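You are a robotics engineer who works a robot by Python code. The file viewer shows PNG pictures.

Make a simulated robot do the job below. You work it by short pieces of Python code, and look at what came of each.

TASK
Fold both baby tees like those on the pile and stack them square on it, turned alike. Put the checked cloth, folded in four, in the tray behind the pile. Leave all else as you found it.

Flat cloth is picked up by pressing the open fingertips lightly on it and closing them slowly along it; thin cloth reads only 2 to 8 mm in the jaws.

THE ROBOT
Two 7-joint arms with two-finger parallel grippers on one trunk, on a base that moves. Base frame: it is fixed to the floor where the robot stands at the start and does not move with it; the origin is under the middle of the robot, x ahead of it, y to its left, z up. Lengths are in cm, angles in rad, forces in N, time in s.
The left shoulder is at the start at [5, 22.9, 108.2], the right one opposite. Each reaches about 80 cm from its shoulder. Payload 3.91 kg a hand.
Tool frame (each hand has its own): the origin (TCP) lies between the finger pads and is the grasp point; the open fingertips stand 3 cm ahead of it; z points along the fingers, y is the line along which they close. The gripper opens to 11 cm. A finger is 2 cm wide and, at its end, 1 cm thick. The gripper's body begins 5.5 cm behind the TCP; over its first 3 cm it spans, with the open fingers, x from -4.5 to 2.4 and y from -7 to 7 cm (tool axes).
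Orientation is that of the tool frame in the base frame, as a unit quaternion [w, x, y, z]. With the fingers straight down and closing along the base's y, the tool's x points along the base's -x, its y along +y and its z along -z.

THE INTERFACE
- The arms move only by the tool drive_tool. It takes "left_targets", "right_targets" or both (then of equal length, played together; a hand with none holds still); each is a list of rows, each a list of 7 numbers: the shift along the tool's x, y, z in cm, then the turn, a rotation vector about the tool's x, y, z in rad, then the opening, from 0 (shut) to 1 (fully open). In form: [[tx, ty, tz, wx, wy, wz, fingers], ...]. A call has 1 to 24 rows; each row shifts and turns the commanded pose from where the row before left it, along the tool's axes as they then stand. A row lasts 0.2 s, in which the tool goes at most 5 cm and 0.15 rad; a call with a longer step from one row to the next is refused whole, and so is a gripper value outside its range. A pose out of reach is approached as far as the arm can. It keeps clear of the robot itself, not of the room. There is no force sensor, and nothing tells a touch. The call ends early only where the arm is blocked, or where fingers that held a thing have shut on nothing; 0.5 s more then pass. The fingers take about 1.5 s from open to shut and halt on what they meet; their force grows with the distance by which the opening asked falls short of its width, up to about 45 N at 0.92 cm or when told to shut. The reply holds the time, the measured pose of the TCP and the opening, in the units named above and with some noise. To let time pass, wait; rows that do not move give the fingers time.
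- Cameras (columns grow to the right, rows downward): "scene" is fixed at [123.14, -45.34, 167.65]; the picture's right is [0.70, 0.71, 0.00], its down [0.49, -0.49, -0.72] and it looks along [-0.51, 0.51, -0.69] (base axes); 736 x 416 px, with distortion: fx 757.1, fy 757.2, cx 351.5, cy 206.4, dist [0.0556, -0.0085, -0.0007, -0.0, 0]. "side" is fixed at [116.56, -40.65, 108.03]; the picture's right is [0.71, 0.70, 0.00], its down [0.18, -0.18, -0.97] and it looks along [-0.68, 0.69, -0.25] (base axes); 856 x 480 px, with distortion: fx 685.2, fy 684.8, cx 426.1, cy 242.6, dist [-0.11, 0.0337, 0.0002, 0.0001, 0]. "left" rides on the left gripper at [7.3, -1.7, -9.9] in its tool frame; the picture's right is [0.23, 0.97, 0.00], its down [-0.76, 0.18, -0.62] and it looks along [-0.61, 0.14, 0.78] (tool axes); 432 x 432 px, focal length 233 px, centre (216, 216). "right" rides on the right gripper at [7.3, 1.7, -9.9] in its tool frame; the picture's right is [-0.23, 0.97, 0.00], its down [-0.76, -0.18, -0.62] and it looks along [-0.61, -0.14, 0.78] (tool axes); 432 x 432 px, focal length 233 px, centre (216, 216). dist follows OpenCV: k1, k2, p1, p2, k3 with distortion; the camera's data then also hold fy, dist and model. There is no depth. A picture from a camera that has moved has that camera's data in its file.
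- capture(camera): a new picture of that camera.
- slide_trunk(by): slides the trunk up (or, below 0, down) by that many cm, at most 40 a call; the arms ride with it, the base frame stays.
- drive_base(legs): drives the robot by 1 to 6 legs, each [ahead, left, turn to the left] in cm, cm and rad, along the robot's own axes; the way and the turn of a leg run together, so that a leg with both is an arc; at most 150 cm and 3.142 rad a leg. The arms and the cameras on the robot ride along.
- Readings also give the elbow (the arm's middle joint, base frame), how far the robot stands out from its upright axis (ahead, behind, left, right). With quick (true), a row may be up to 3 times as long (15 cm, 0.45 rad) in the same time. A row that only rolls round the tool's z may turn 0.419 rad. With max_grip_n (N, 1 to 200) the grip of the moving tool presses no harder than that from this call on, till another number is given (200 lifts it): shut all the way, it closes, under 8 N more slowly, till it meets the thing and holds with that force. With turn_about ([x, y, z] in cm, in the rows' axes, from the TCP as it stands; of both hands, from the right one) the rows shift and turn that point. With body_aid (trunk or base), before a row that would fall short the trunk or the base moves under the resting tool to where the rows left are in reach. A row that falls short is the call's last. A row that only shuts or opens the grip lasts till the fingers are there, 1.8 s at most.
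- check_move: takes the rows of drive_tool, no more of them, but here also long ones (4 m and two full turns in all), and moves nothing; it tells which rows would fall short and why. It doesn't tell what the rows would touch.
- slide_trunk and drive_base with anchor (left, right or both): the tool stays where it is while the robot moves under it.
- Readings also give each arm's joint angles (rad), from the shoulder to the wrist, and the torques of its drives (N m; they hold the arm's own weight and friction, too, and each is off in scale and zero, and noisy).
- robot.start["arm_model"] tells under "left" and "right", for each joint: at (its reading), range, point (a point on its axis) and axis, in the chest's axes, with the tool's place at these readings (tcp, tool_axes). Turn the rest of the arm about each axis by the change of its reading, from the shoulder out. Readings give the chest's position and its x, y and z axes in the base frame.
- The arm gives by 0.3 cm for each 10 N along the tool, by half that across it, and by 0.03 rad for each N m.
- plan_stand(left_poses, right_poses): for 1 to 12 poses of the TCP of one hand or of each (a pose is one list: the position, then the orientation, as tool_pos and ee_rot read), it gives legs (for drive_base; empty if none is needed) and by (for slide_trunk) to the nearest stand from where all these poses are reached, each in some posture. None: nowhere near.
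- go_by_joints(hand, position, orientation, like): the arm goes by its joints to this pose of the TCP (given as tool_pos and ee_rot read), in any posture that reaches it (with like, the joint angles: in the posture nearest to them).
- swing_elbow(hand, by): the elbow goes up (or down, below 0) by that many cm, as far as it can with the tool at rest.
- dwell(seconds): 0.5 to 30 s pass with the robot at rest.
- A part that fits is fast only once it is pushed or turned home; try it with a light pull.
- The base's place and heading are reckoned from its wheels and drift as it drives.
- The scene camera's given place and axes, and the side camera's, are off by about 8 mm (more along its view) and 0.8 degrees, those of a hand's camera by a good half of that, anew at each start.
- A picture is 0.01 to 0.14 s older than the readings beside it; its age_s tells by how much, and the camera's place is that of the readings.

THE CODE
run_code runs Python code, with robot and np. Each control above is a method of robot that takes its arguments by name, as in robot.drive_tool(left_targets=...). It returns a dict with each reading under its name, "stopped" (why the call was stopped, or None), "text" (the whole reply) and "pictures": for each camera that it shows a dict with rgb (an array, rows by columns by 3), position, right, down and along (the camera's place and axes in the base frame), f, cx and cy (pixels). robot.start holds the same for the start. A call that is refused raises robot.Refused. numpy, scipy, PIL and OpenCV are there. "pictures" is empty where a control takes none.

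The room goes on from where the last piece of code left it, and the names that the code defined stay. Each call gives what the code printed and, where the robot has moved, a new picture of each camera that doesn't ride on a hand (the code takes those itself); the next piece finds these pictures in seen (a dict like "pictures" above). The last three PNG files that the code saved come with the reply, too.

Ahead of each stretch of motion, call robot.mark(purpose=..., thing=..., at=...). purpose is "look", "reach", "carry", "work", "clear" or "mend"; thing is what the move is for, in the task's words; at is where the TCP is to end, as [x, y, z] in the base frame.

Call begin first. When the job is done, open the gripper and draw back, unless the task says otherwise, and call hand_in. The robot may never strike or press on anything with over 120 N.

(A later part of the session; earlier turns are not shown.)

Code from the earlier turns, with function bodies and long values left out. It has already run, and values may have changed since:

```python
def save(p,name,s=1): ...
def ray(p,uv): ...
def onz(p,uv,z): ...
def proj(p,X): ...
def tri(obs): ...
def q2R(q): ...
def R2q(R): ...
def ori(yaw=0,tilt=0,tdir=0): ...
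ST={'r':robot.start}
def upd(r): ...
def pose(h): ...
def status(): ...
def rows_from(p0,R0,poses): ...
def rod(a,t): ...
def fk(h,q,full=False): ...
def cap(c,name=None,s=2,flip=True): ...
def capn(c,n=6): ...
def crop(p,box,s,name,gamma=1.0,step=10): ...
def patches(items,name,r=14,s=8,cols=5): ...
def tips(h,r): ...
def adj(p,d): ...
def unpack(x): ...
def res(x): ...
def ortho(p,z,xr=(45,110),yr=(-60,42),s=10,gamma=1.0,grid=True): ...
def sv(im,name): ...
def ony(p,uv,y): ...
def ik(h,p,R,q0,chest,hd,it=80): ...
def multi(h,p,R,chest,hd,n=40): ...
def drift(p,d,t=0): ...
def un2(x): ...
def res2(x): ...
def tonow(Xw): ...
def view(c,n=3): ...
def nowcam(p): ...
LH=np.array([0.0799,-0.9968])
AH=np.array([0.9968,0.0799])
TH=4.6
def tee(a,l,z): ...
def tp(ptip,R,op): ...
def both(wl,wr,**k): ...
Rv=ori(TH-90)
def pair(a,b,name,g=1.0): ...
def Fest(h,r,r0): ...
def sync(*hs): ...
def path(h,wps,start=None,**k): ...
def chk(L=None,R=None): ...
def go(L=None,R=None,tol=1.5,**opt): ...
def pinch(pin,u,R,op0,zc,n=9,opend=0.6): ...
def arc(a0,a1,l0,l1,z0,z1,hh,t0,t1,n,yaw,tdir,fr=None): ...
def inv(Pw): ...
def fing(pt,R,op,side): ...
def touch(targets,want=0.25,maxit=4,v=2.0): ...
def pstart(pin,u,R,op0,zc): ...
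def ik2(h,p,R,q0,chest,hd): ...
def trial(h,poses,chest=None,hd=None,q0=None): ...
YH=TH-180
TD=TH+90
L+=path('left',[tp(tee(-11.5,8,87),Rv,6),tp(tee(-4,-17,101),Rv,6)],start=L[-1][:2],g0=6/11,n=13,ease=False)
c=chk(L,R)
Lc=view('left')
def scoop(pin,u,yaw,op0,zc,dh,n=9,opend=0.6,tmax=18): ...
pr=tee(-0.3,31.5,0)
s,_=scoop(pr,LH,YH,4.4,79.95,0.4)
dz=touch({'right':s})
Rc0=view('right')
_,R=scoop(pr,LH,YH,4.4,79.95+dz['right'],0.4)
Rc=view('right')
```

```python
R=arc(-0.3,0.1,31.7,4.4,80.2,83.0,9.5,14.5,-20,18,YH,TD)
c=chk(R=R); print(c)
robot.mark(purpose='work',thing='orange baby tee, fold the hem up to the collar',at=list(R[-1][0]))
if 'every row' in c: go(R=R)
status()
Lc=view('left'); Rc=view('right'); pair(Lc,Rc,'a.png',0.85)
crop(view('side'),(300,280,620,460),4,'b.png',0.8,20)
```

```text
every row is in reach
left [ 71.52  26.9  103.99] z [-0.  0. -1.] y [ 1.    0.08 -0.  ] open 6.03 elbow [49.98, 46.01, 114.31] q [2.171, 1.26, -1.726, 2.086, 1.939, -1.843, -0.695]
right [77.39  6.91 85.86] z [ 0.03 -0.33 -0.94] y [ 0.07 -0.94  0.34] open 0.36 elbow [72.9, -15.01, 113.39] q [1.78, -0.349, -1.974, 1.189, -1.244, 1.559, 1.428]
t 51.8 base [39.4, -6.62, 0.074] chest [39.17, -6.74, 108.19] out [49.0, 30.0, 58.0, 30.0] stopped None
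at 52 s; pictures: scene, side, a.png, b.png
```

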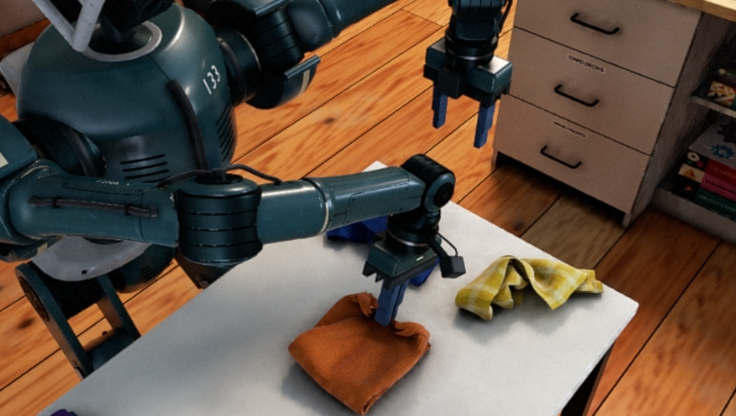

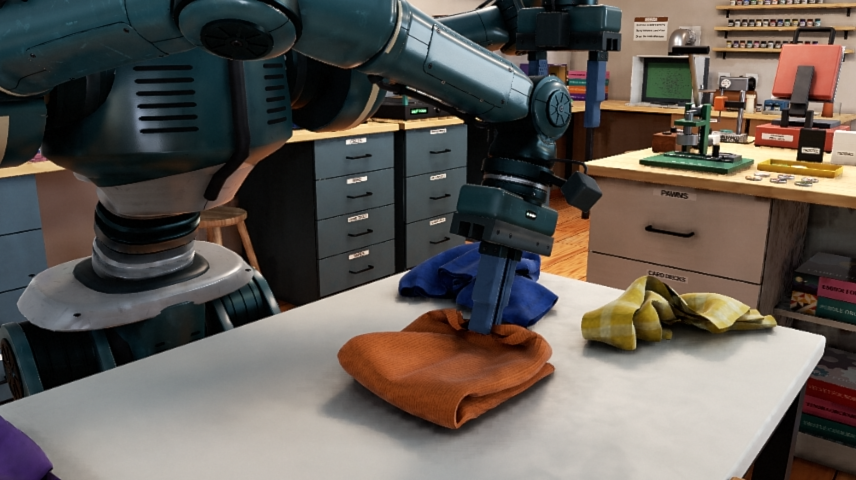

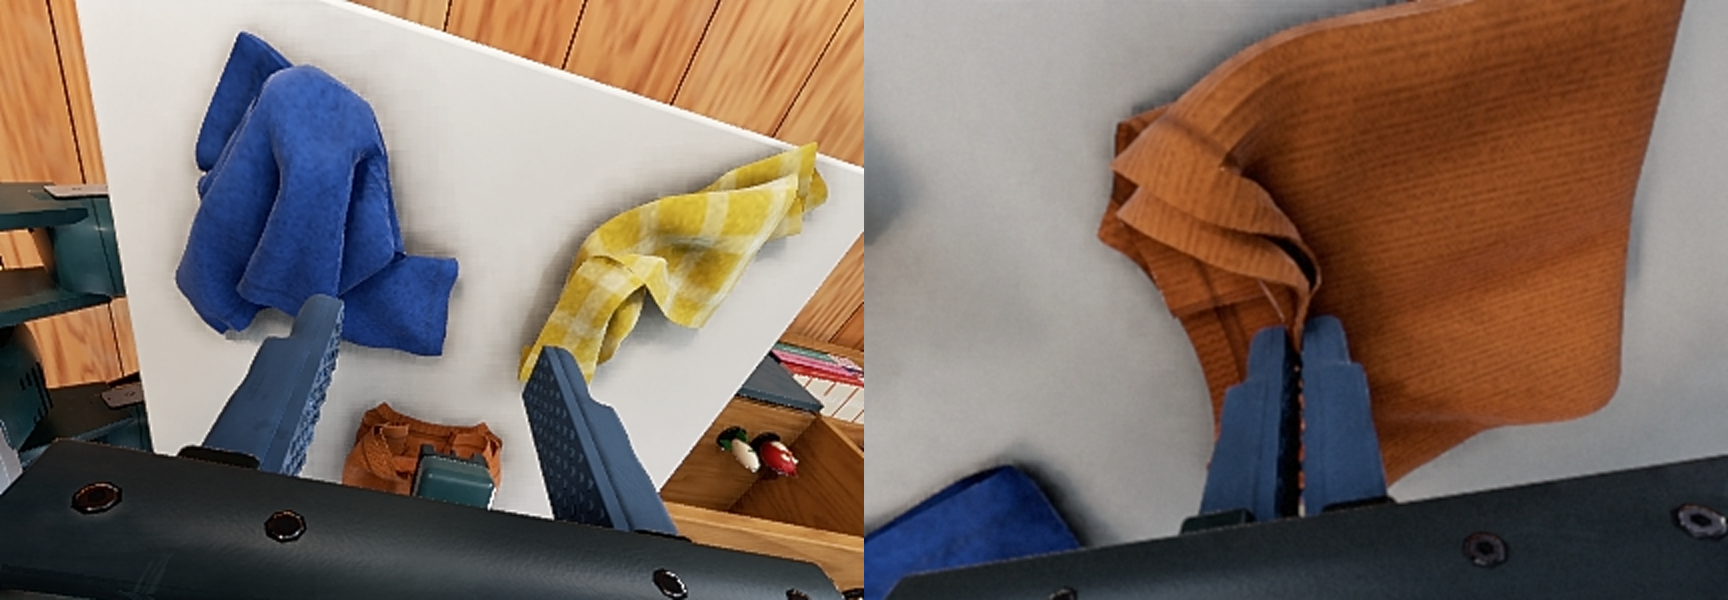

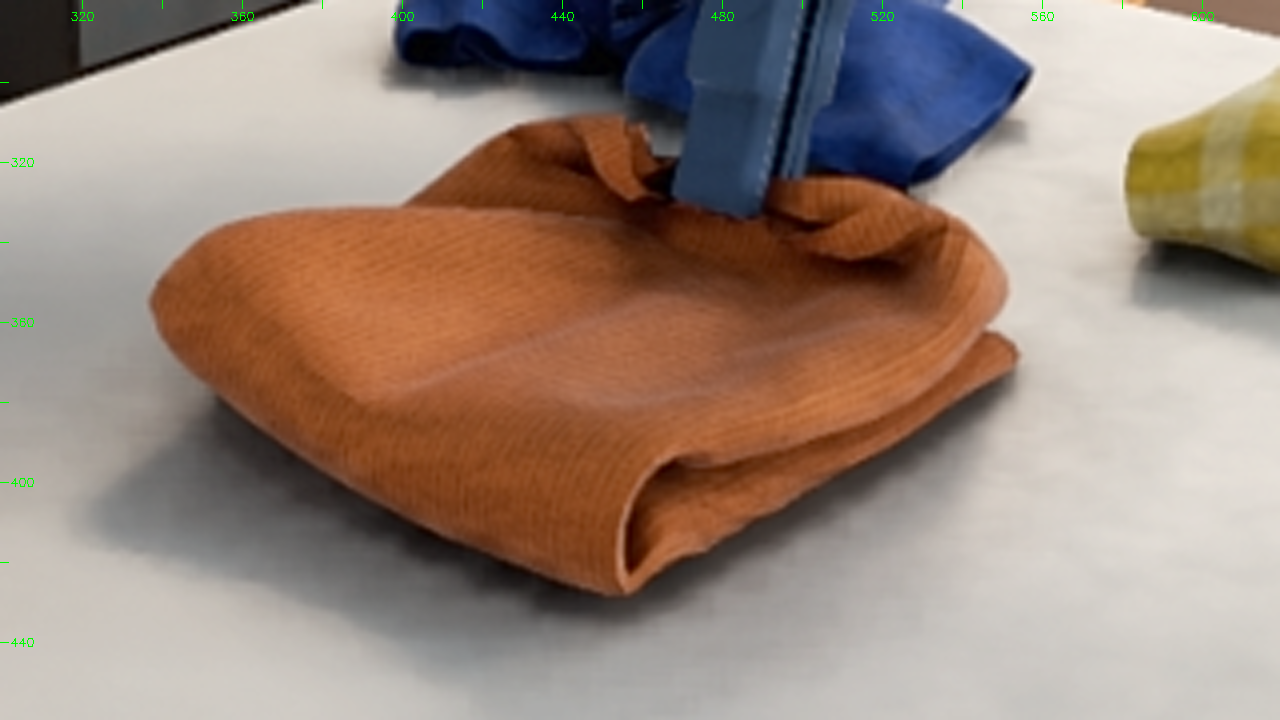

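```python
SDn=view('side',5); SCn=view('scene',5)
crop(SCn,(270,270,450,416),6,'a.png',0.8)
for nm,a,b in [('near fold corner',(288.5,348),(337,356)),('far fold corner',(362,414),(456,415))]:
    Xc,e=tri([(SCn,a),(SDn,b)]); print(nm,Xc,e,inv(Xc))
print(inv(onz(SDn,[(455,428),(400,405),(360,385)],79.9)))
sv(np.hstack([ortho(SCn,81.5,xr=(64,92),yr=(-14,14),s=20),ortho(Rc,82,xr=(64,92),yr=(-14,14),s=20)]),'b.png')
```

```text
near fold corner [71.75 -6.93 82.48] [0.07, 0.07] [[-6.53 16.73]]
far fold corner [85.91 -6.73 82.07] [0.03, 0.03] [[ 7.6  17.66]]
[[ 6.45 16.24]
 [ 0.57 16.27]
 [-4.67 15.88]]
at 52 s; pictures: a.png, b.png
```

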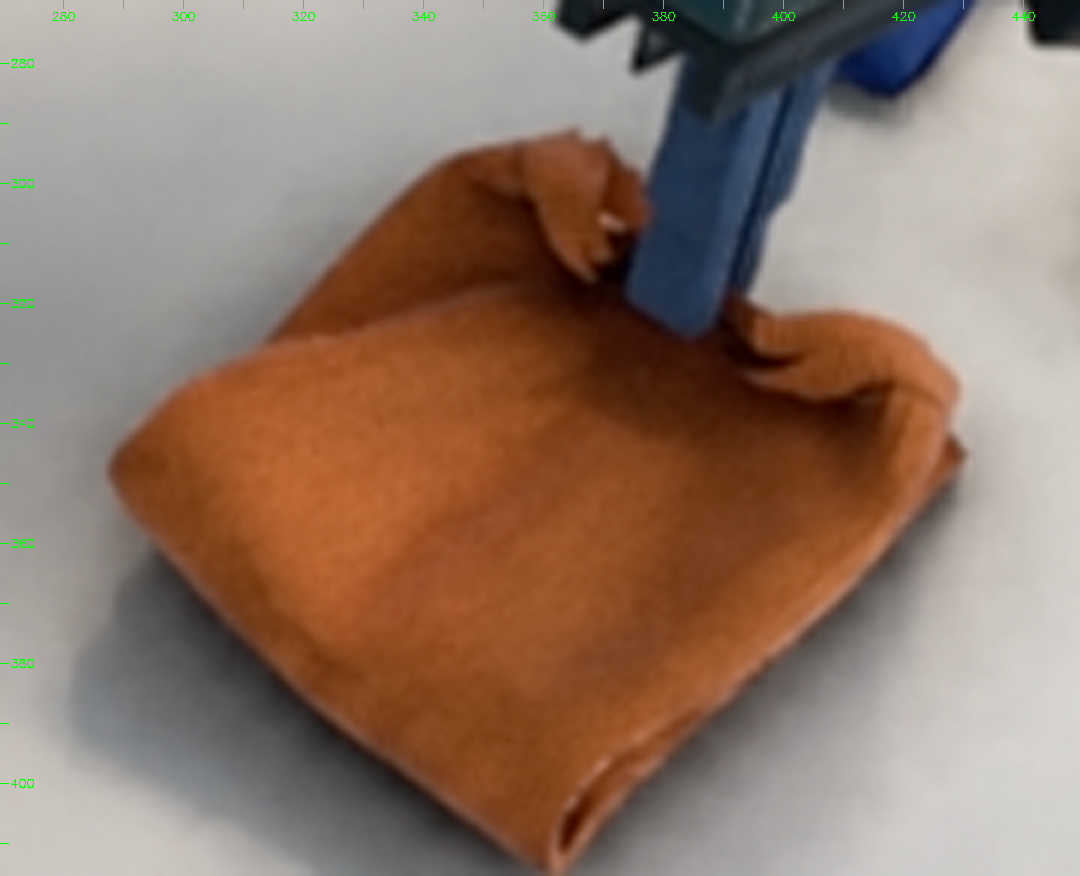

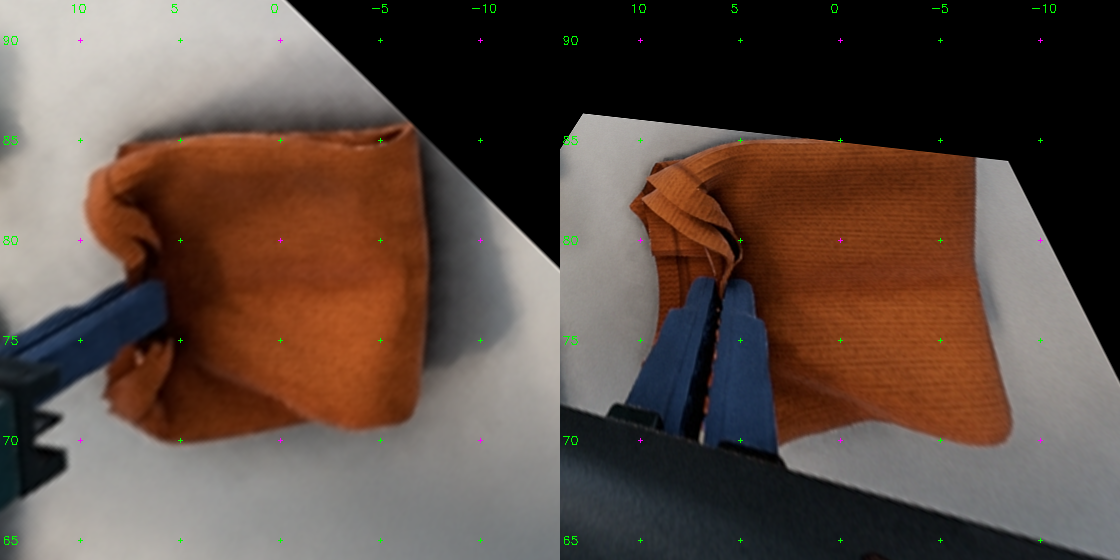

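```python
PC=np.array([67.7,-39.2]); 
def pile(u,v,z): return np.r_[PC+u*AH-v*LH,z]   # u ahead, v left
lay=[tp(pile(8,0,100),ori(TH-90,10,TH),1),tp(pile(0,0,93),ori(TH-90,40,TH),1),tp(pile(-5.5,0,86),ori(TH-90,52,TH),1),tp(pile(-11,0,89),ori(TH-90,45,TH),1)]
for ch in ([39.2,-6.7,126],[28,0,112],[28,0,118],[24,-2,112],[30,4,114]):
    print(ch); trial('right',lay,ch,0.074,[1.7,0.9,-1.8,2.2,-1.8,1.3,-0.2])
R=[tp(tee(0.1,l,z),ori(YH,t,TD),o) for l,z,t,o in [(4.4,83.1,-18,1.5),(4.4,83.3,-14,3.2),(4.2,83.3,-8,5),(2.5,83.1,-3,5),(0.2,82.8,0,5),(-2,82.4,3,5),(-3.5,82.6,5,5)]]
R+=path('right',[tp(tee(0.1,-4,88),ori(YH,6,TD),5),tp(tee(0.3,16.5,88.5),ori(YH,11,TD),6.3)],start=R[-1][:2],g0=5/11)
c=chk(R=R); print(c)
robot.mark(purpose='reach',thing='orange baby tee, fold edge',at=list(R[-1][0]))
if 'every row' in c: go(R=R)
status()
Lc=view('left'); Rc=view('right'); pair(Lc,Rc,'a.png',0.85)
crop(view('side'),(300,280,620,460),4,'b.png',0.8,20)
```

```text
[39.2, -6.7, 126]
right [ 75.2 -38.6 103. ] err 0.0 margin 0.19 [ 1.25  1.55 -1.42  2.32 -1.82  1.33 -0.78] elb [ 51. -60. 125.]
right [ 65.8 -39.4  95.3] err 6.3 margin 0.00 [ 1.86  2.37 -2.57  2.51 -2.82  0.73 -0.94] elb [ 27. -53. 118.]
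right [ 59.9 -39.8  87.8] err 24.3 margin 0.00 [ 1.87  2.57 -2.57  2.37 -2.86  0.19 -1.39] elb [ 23. -49. 117.]
right [ 54.6 -40.2  91.1] err 16.7 margin 0.00 [ 1.6   2.57 -2.57  2.47 -2.86  0.18 -1.32] elb [ 22. -49. 124.]
[28, 0, 112]
right [ 75.2 -38.6 103. ] err 0.0 margin 0.35 [ 1.81  1.34 -1.54  1.77 -1.54  1.66 -1.15] elb [ 46. -51. 114.]
right [ 65.8 -39.4  95.3] err 0.0 margin 0.12 [ 1.28  1.99 -1.45  2.39 -1.97  0.77 -0.98] elb [ 27. -52. 115.]
right [ 59.9 -39.8  87.8] err 0.0 margin 0.07 [ 1.75  2.34 -2.22  2.45 -2.41  0.47 -1.14] elb [ 17. -47. 107.]
right [ 54.6 -40.2  91.1] err 3.8 margin 0.00 [ 1.28  2.45 -1.85  2.51 -2.14  0.36 -1.2 ] elb [ 15. -45. 118.]
[28, 0, 118]
right [ 75.2 -38.6 103. ] err 0.0 margin 0.49 [ 1.61  1.37 -1.49  1.81 -1.61  1.52 -1.14] elb [ 45. -52. 118.]
right [ 65.8 -39.4  95.3] err 0.0 margin 0.16 [ 1.19  1.92 -1.61  2.35 -2.28  0.61 -0.78] elb [ 29. -53. 121.]
right [ 59.9 -39.8  87.8] err 0.0 margin 0.06 [ 1.98  2.43 -2.51  2.32 -2.46  0.45 -1.31] elb [ 16. -45. 107.]
right [ 54.6 -40.2  91.1] err 0.0 margin 0.05 [ 1.56  2.42 -2.21  2.46 -2.36  0.41 -1.22] elb [ 14. -46. 117.]
[24, -2, 112]
right [ 75.2 -38.6 103. ] err 0.0 margin 0.39 [ 1.84  1.2  -1.61  1.63 -1.53  1.61 -1.14] elb [ 45. -52. 115.]
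right [ 65.8 -39.4  95.3] err 0.0 margin 0.19 [ 1.27  1.81 -1.4   2.32 -2.03  0.85 -0.87] elb [ 28. -55. 114.]
right [ 59.9 -39.8  87.8] err 0.0 margin 0.09 [ 1.88  2.17 -2.32  2.43 -2.59  0.58 -0.89] elb [ 18. -52. 106.]
right [ 54.6 -40.2  91.1] err 4.0 margin 0.00 [ 1.45  2.27 -1.89  2.51 -2.3   0.57 -0.98] elb [ 14. -51. 114.]
[30, 4, 114]
right [ 75.2 -38.6 103. ] err 0.0 margin 0.38 [ 1.68  1.46 -1.44  1.79 -1.56  1.63 -1.25] elb [ 44. -49. 115.]
right [ 65.8 -39.4  95.3] err 0.0 margin 0.19 [ 1.19  2.1  -1.5   2.32 -1.88  0.58 -1.17] elb [ 26. -47. 119.]
right [ 59.9 -39.8  87.8] err 0.0 margin 0.19 [ 1.61  2.36 -2.19  2.32 -2.19  0.26 -1.37] elb [ 18. -43. 112.]
right [ 54.6 -40.2  91.1] err 0.0 margin 0.09 [ 1.08  2.44 -1.88  2.43 -1.88  0.09 -1.49] elb [ 18. -41. 124.]
every row is in reach
left [ 71.51  26.92 103.99] z [-0.  0. -1.] y [ 1.    0.09 -0.  ] open 6.03 elbow [49.98, 46.01, 114.31] q [2.169, 1.262, -1.726, 2.087, 1.939, -1.841, -0.695]
right [78.67 -6.72 91.5 ] z [-0.01  0.19 -0.98] y [ 0.08 -0.98 -0.2 ] open 6.15 elbow [74.0, -39.5, 116.11] q [1.869, 0.466, -1.841, 1.927, -1.332, 1.164, 1.386]
t 55.3 base [39.4, -6.62, 0.074] chest [39.17, -6.72, 108.22] out [50.0, 30.0, 58.0, 42.0] stopped None
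at 55 s; pictures: scene, side, a.png, b.png
```

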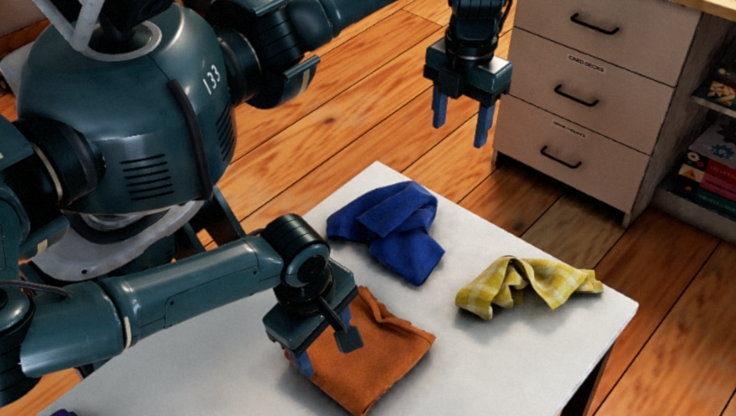

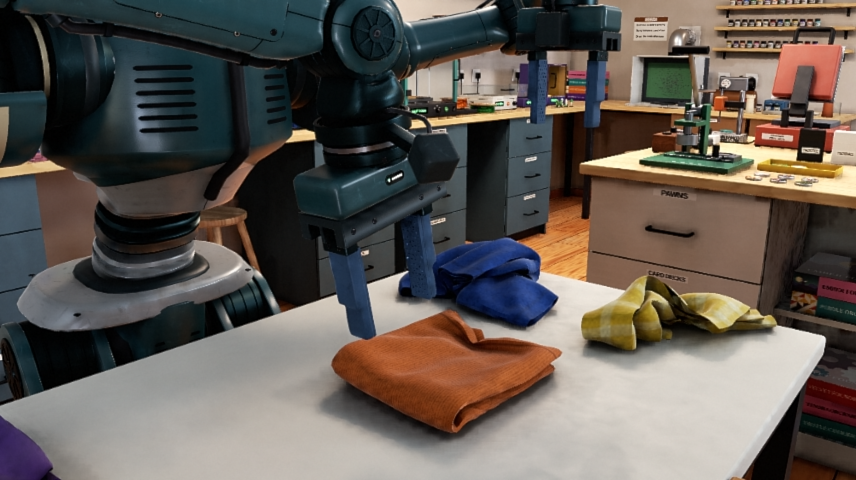

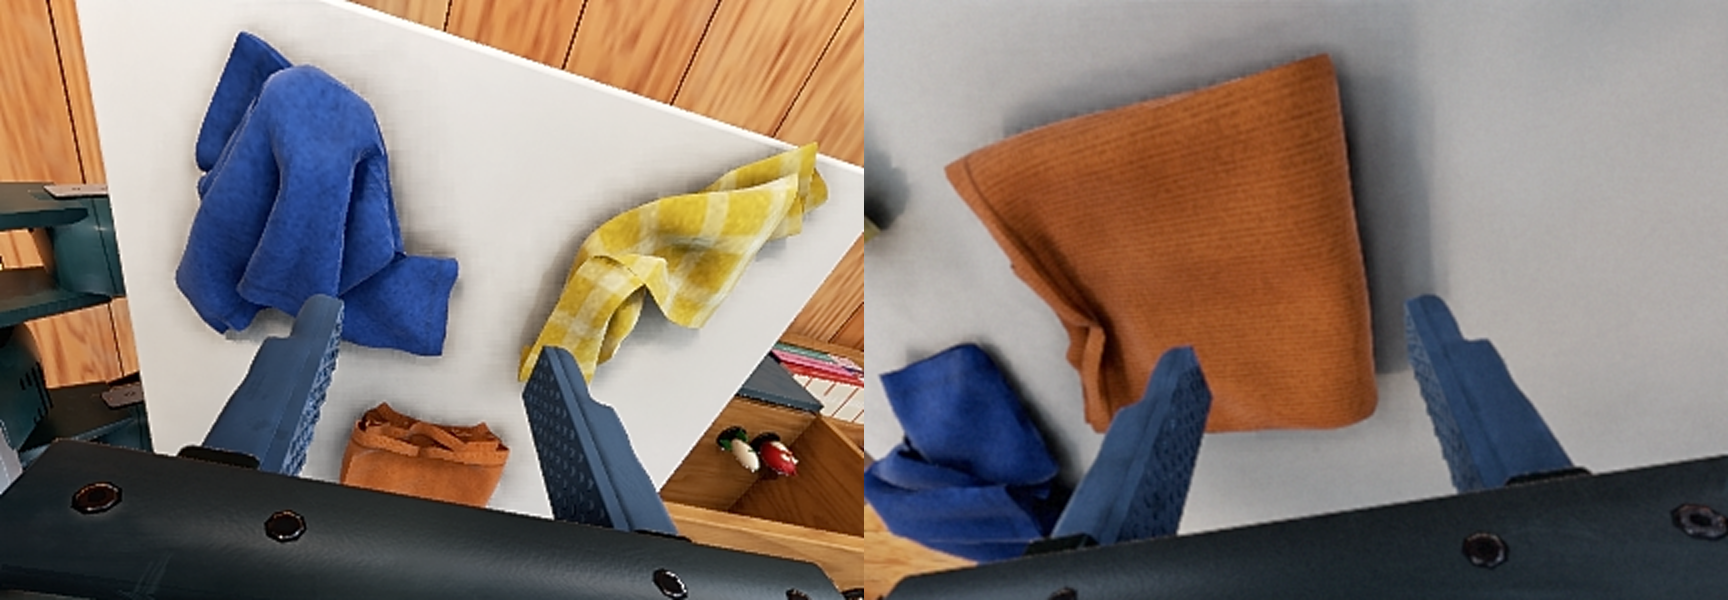

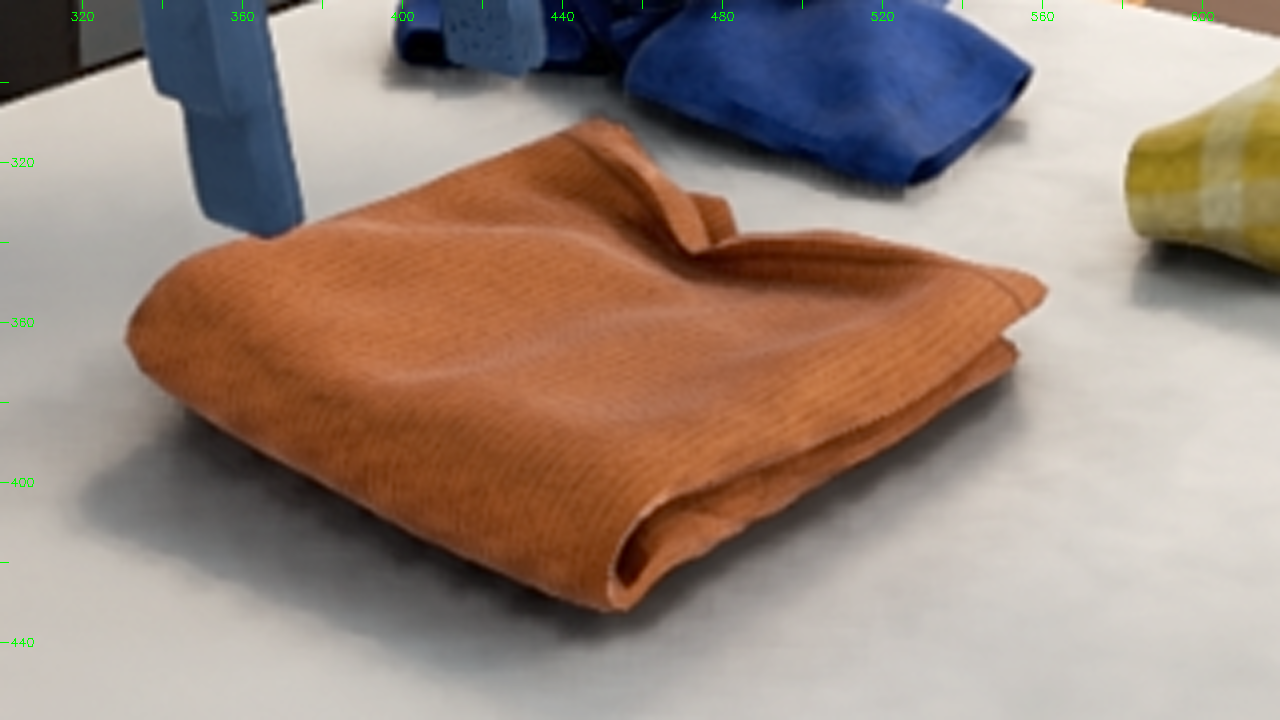

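```python
for ch in ([18,-8,108],[18,-3,108],[21,-3,108],[21,-3,114]):
    print(ch); trial('right',lay,ch,0.074,[1.7,0.9,-1.8,2.2,-1.8,1.3,-0.2])
SDn=view('side',5); SCn=view('scene',5)
for nm,a,b in [('near fold corner',(188,200),(331,365)),('far fold corner',(234.5,29),(452,422)),('far hem corner',(41,84),(561,352))]:
    Xc,e=tri([(Rc,a),(SDn,b)]); print(nm,Xc,e,inv(Xc))
print('fold edge',inv(onz(Rc,[(237,35),(245,100),(253,150),(256,195)],81.3)))
sv(np.hstack([ortho(SCn,81.5,xr=(64,92),yr=(-14,14),s=20),ortho(Rc,81.5,xr=(64,92),yr=(-14,14),s=20)]),'b.png')
```

```text
[18, -8, 108]
right [ 75.2 -38.6 103. ] err 0.0 margin 0.39 [ 1.95  0.91 -1.71  1.37 -1.45  1.61 -1.12] elb [ 46. -52. 115.]
right [ 65.8 -39.4  95.3] err 0.0 margin 0.29 [ 1.46  1.48 -1.39  2.22 -2.03  1.13 -0.74] elb [ 32. -61. 108.]
right [ 59.9 -39.8  87.8] err 0.0 margin 0.06 [ 1.16  1.7  -1.57  2.45 -2.78  0.78 -0.27] elb [ 25. -62. 109.]
right [ 54.6 -40.2  91.1] err 7.0 margin 0.00 [ 1.21  1.91 -1.45  2.51 -2.38  0.83 -0.53] elb [ 19. -61. 111.]
[18, -3, 108]
right [ 75.2 -38.6 103. ] err 0.0 margin 0.37 [ 1.94  0.97 -1.7   1.3  -1.47  1.63 -1.25] elb [ 44. -49. 115.]
right [ 65.8 -39.4  95.3] err 0.0 margin 0.36 [ 1.43  1.6  -1.36  2.15 -1.93  1.04 -0.92] elb [ 28. -56. 108.]
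right [ 59.9 -39.8  87.8] err 0.0 margin 0.15 [ 1.42  1.84 -1.8   2.36 -2.61  0.61 -0.51] elb [ 21. -56. 109.]
right [ 54.6 -40.2  91.1] err 0.0 margin 0.02 [ 1.29  2.03 -1.53  2.5  -2.19  0.69 -0.8 ] elb [ 15. -55. 111.]
[21, -3, 108]
right [ 75.2 -38.6 103. ] err 0.0 margin 0.35 [ 1.96  1.07 -1.68  1.46 -1.48  1.65 -1.19] elb [ 45. -50. 114.]
right [ 65.8 -39.4  95.3] err 0.0 margin 0.26 [ 1.42  1.69 -1.36  2.25 -1.93  1.03 -0.91] elb [ 28. -57. 109.]
right [ 59.9 -39.8  87.8] err 0.0 margin 0.07 [ 1.58  1.97 -1.96  2.44 -2.58  0.62 -0.63] elb [ 20. -55. 107.]
right [ 54.6 -40.2  91.1] err 4.2 margin 0.00 [ 1.35  2.16 -1.6   2.51 -2.16  0.66 -0.89] elb [ 14. -53. 111.]
[21, -3, 114]
right [ 75.2 -38.6 103. ] err 0.0 margin 0.45 [ 1.79  1.11 -1.63  1.53 -1.55  1.55 -1.16] elb [ 45. -51. 117.]
right [ 65.8 -39.4  95.3] err 0.0 margin 0.27 [ 1.21  1.68 -1.39  2.24 -2.13  0.85 -0.79] elb [ 29. -56. 115.]
right [ 59.9 -39.8  87.8] err 0.0 margin 0.07 [ 1.96  2.   -2.47  2.35 -2.8   0.59 -0.63] elb [ 20. -55. 108.]
right [ 54.6 -40.2  91.1] err 0.0 margin 0.01 [ 1.55  2.11 -2.01  2.51 -2.49  0.63 -0.79] elb [ 15. -54. 114.]
near fold corner [67.22 -0.69 78.02] [3.01, 3.01] [[-10.55  10.15]]
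far fold corner [85.26 -6.46 81.1 ] [0.03, 0.03] [[ 6.98 17.34]]
far hem corner [83.98 10.23 81.4 ] [0.14, 0.14] [[7.03 0.6 ]]
fold edge [[ 6.62 17.49]
 [ 2.63 17.4 ]
 [-1.44 17.47]
 [-6.15 17.14]]
at 55 s; pictures: b.png
```

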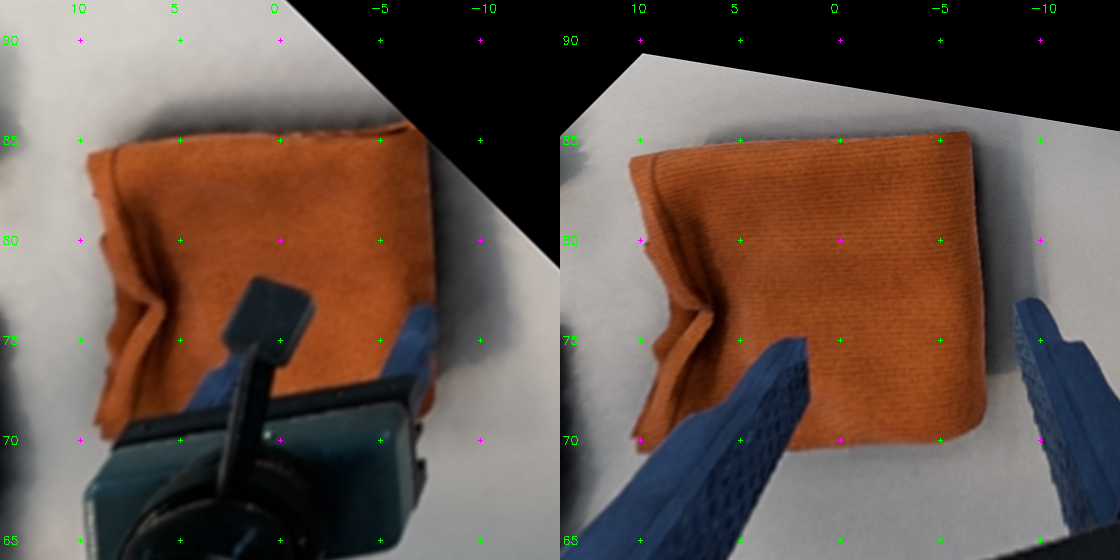

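```python
pr=tee(0.0,13.2,0)
s,_=scoop(pr,LH,YH,6.0,81.15,1.3,tmax=30)
robot.mark(purpose='reach',thing='orange baby tee, fold edge',at=list(s[0]))
r0=ST['r']
dz=touch({'right':s}); print(dz, 'inner tip z',81.15+dz['right']+0.25, Fest('right',ST['r'],r0), np.array(ST['r']['right_joint torques'])-r0['right_joint torques'])
Rc=view('right'); pair(Rc,Rc,'a.png',0.85)
crop(view('side'),(300,280,620,460),4,'b.png',0.8,20)
```

```text
held up by {'right': np.float64(0.13)}
{'right': np.float64(-0.12066853170274783)} inner tip z 81.27933146829726 [1.77 0.8  3.43] [-1.24 -0.34 -1.84  1.04 -0.14 -0.1   0.04]
at 57 s; pictures: scene, side, a.png, b.png
```

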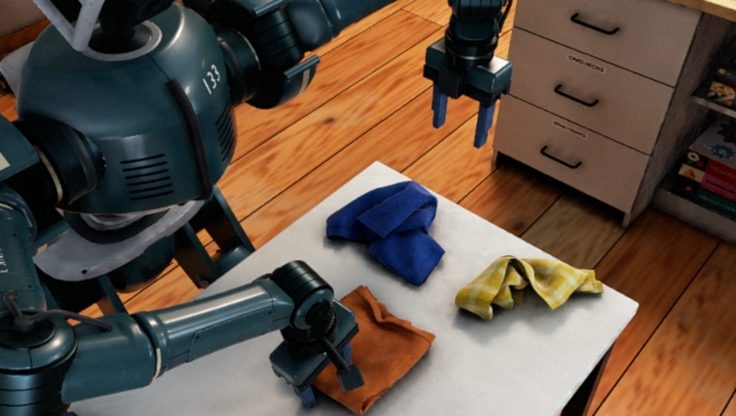

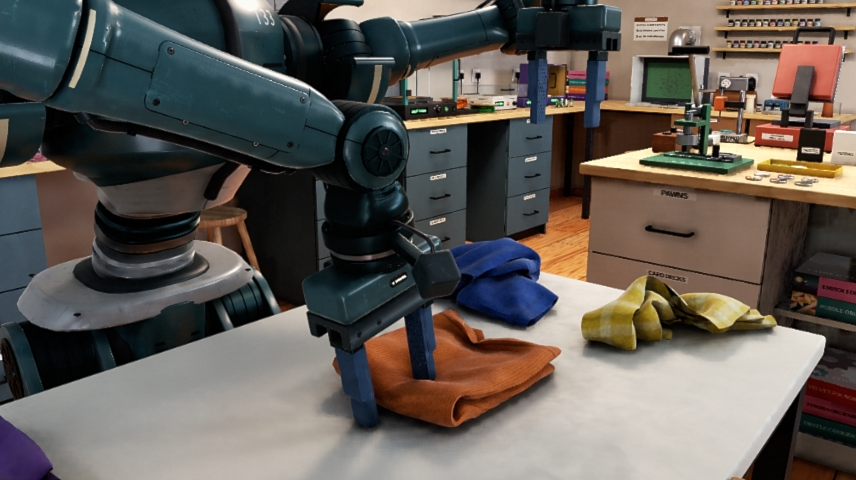

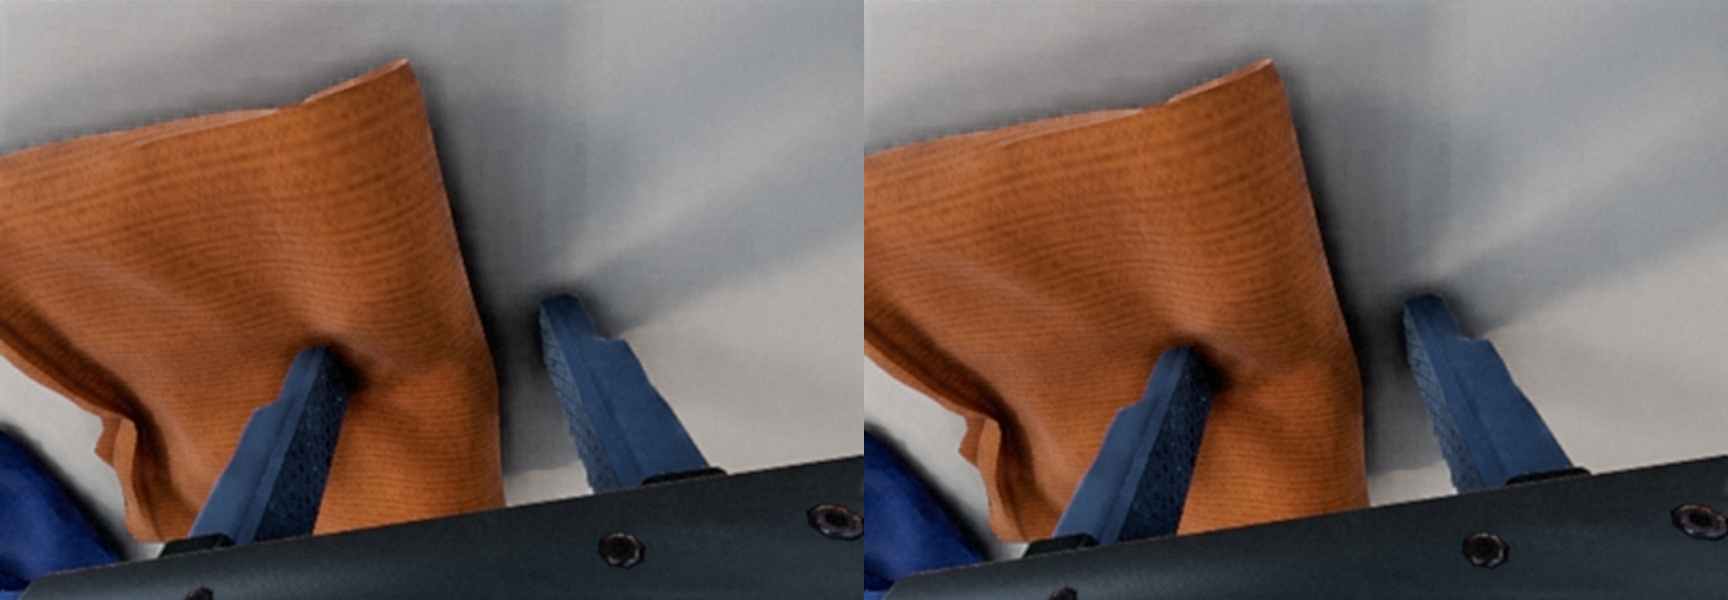

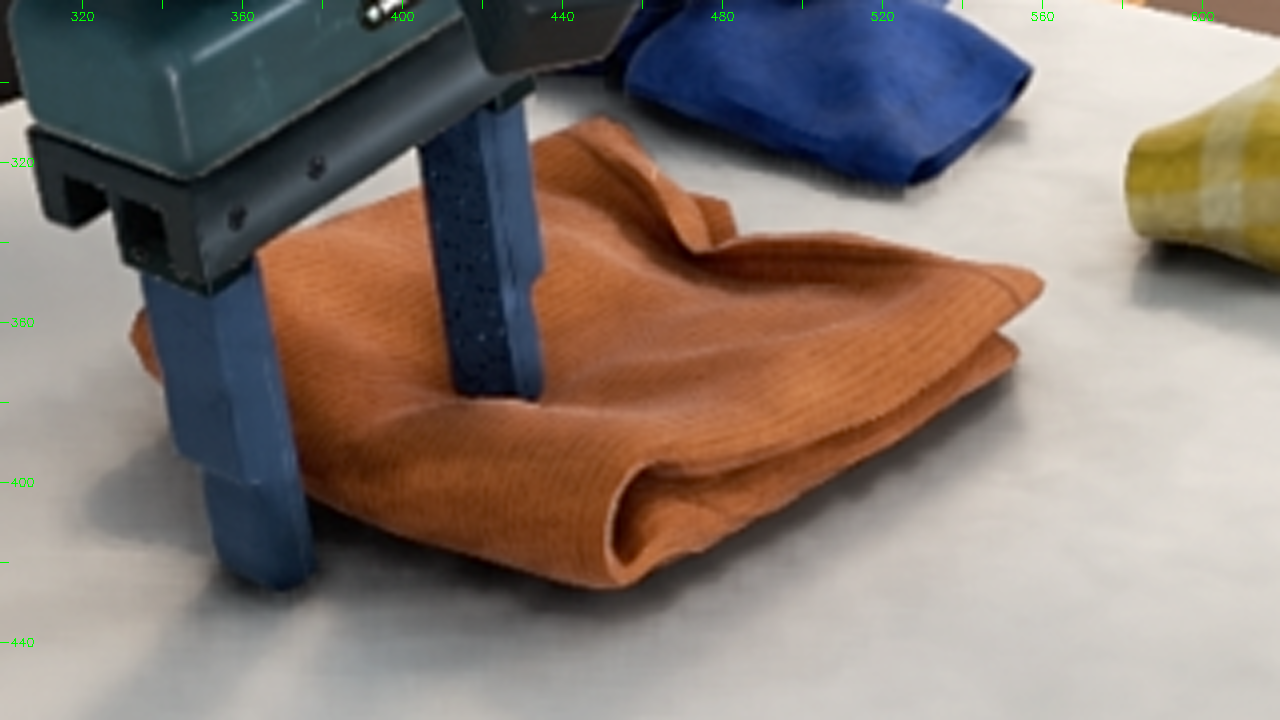

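```python
_,R=scoop(pr,LH,YH,6.0,81.1,1.3,tmax=30,n=10,opend=1.0)
robot.mark(purpose='work',thing='orange baby tee, pinch the fold edge',at=list(R[-1][0]))
go(R=R,max_grip_n=25); status()
Rc0=view('right'); S1=view('side')
if ST['r']['right_opening']>0.25:
    R=path('right',[tp(tee(0,13,86),ori(YH,30,TD),0),tp(tee(0,8.5,93),ori(YH,18,TD),0),tp(tee(0,5,98),ori(YH,5,TD),0),tp(tee(0,6,102),ori(YH+10,0,TD),0)],v=3.0)
    c=chk(R=R); print(c)
    robot.mark(purpose='carry',thing='orange baby tee, folded',at=list(R[-1][0]))
    if 'every row' in c: go(R=R)
status()
Rc=view('right'); pair(Rc0,Rc,'a.png',0.85)
crop(S1,(300,280,620,460),3,'b.png',0.8,20)
```

```text
left [ 71.5   26.9  104.01] z [ 0.  0. -1.] y [1.   0.08 0.  ] open 6.03 elbow [50.0, 46.0, 114.41] q [2.171, 1.262, -1.726, 2.087, 1.939, -1.841, -0.695]
right [78.2  -4.68 83.55] z [-0.04  0.51 -0.86] y [ 0.07 -0.86 -0.51] open 0.87 elbow [73.8, -42.69, 108.47] q [1.604, 0.579, -1.885, 1.958, -1.517, 0.764, 1.302]
t 59.8 base [39.4, -6.62, 0.074] chest [39.15, -6.73, 108.23] out [49.0, 30.0, 58.0, 45.0] stopped None
every row is in reach
left [ 71.52  26.9  103.99] z [ 0.  0. -1.] y [1.   0.08 0.  ] open 6.03 elbow [49.99, 45.99, 114.29] q [2.171, 1.262, -1.726, 2.086, 1.939, -1.841, -0.695]
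right [ 77.45   4.3  105.05] z [ 0.  0. -1.] y [ 0.25 -0.97 -0.  ] open 0.78 elbow [72.9, -25.4, 122.91] q [2.068, 0.003, -1.642, 1.428, -1.072, 1.576, 1.225]
t 62.9 base [39.4, -6.62, 0.074] chest [39.18, -6.74, 108.2] out [49.0, 30.0, 58.0, 30.0] stopped None
at 63 s; pictures: scene, side, a.png, b.png
```

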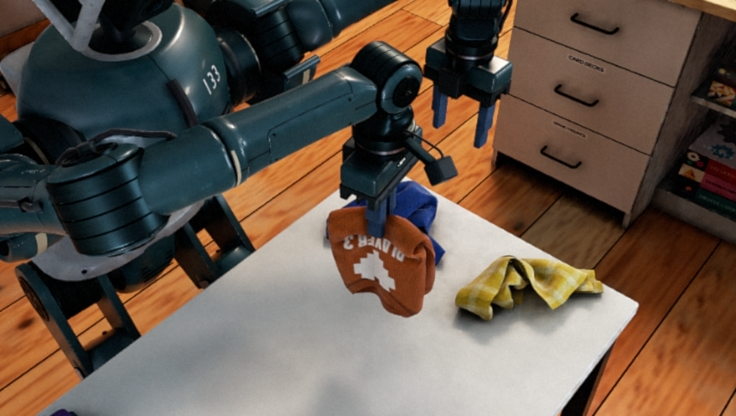

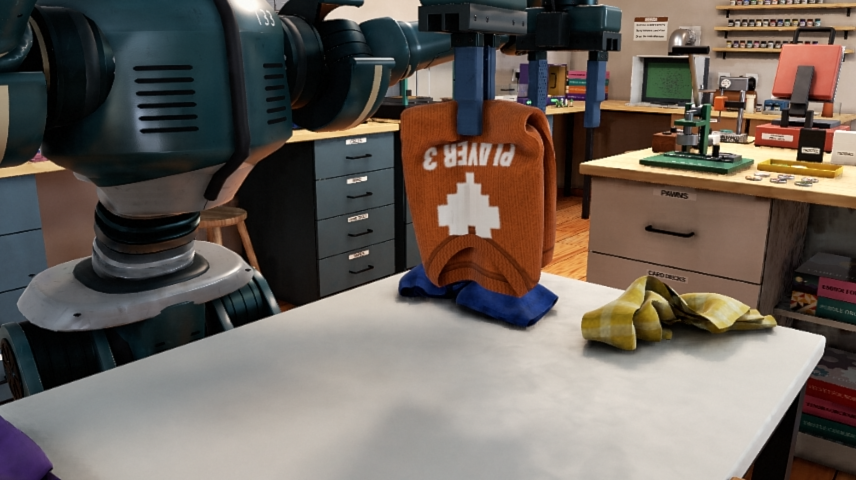

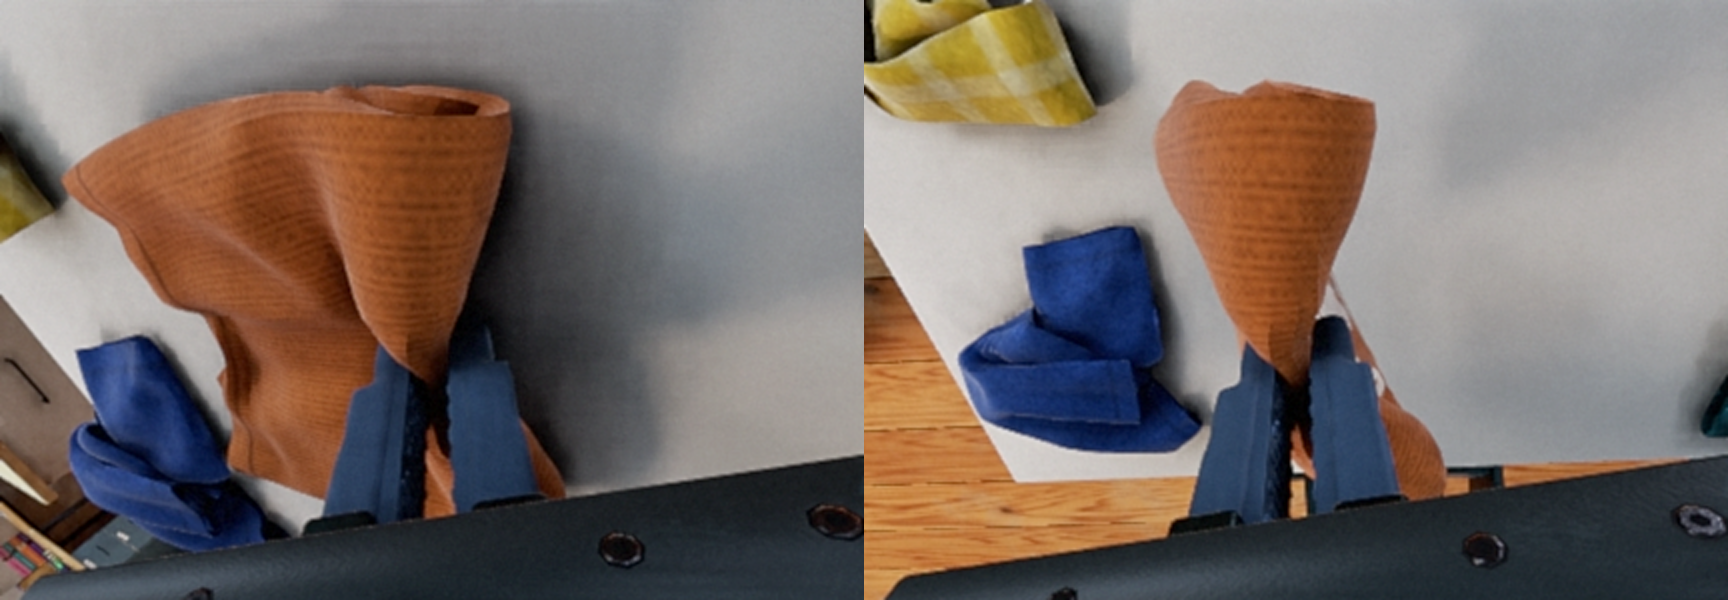

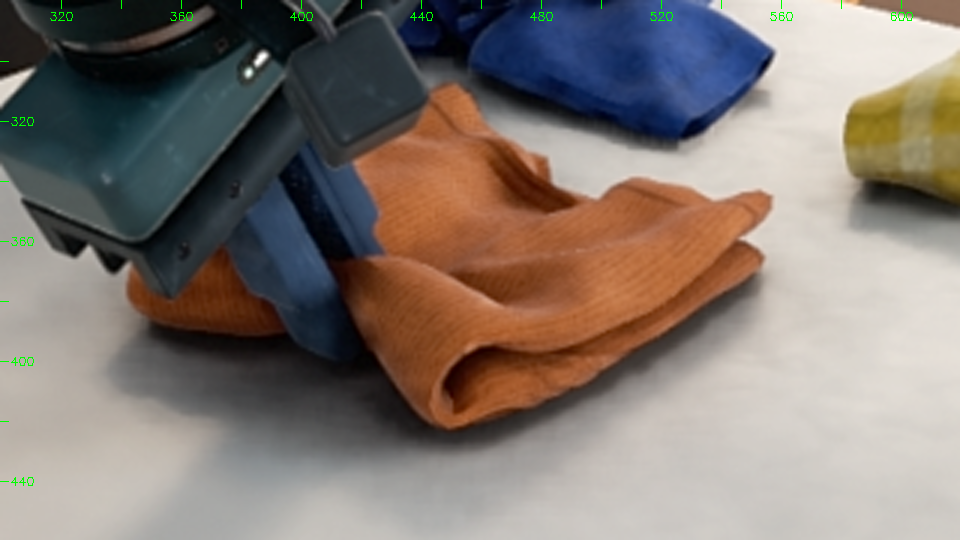

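```python
SDn=view('side',5); SCn=view('scene',5)
crop(SDn,(380,80,580,320),4,'a.png',0.8,20); crop(SCn,(310,180,460,330),6,'b.png',0.8)
p,R=pose('right')
for nm,a,b in [('neck pt near',(352,293),(437,286)),('neck pt far',(389,313),(517,297)),('shoulder far',(422,311),(540,283)),('fold near',(329,213),(402,109))]:
    Xc,e=tri([(SCn,a),(SDn,b)]); print(nm,Xc,e,R.inv().apply(Xc-p))
robot.mark(purpose='carry',thing='orange baby tee, folded',at=[75,-38.6,103])
r=upd(robot.drive_base(legs=[[-24.0,5.0,0]])); sync(); status()
SDn=view('side',4); SCn=view('scene',4)
it=[]
for p in (SCn,SDn):
    for Xt in tips('left',ST['r']): it.append((p,proj(p,Xt)[0],'left'))
patches(it,'c.png',r=18,cols=4)
```

```text
neck pt near [73.76  3.54 87.09] [0.1, 0.1] [-3.84 -0.16 17.94]
neck pt far [80.96  4.9  87.56] [1.17, 1.17] [ 3.47  0.32 17.5 ]
shoulder far [83.48  6.83 88.87] [0.02, 0.02] [ 6.4  -0.92 16.21]
fold near [ 72.81   0.26 103.91] [0.04, 0.04] [-5.51  2.75  1.12]
left [ 47.31  30.17 104.04] z [ 0.  0. -1.] y [1.   0.08 0.  ] open 6.03 elbow [25.81, 49.29, 114.31] q [2.171, 1.262, -1.726, 2.087, 1.939, -1.841, -0.695]
right [ 53.25   7.56 105.01] z [ 0.  0. -1.] y [ 0.25 -0.97 -0.  ] open 0.78 elbow [48.71, -22.18, 122.8] q [2.068, 0.005, -1.642, 1.428, -1.072, 1.574, 1.225]
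t 65.8 base [15.07, -3.14, 0.073] chest [14.91, -3.43, 108.19] out [49.0, 30.0, 58.0, 30.0] stopped None
at 67 s; pictures: scene, side, a.png, b.png, c.png
```

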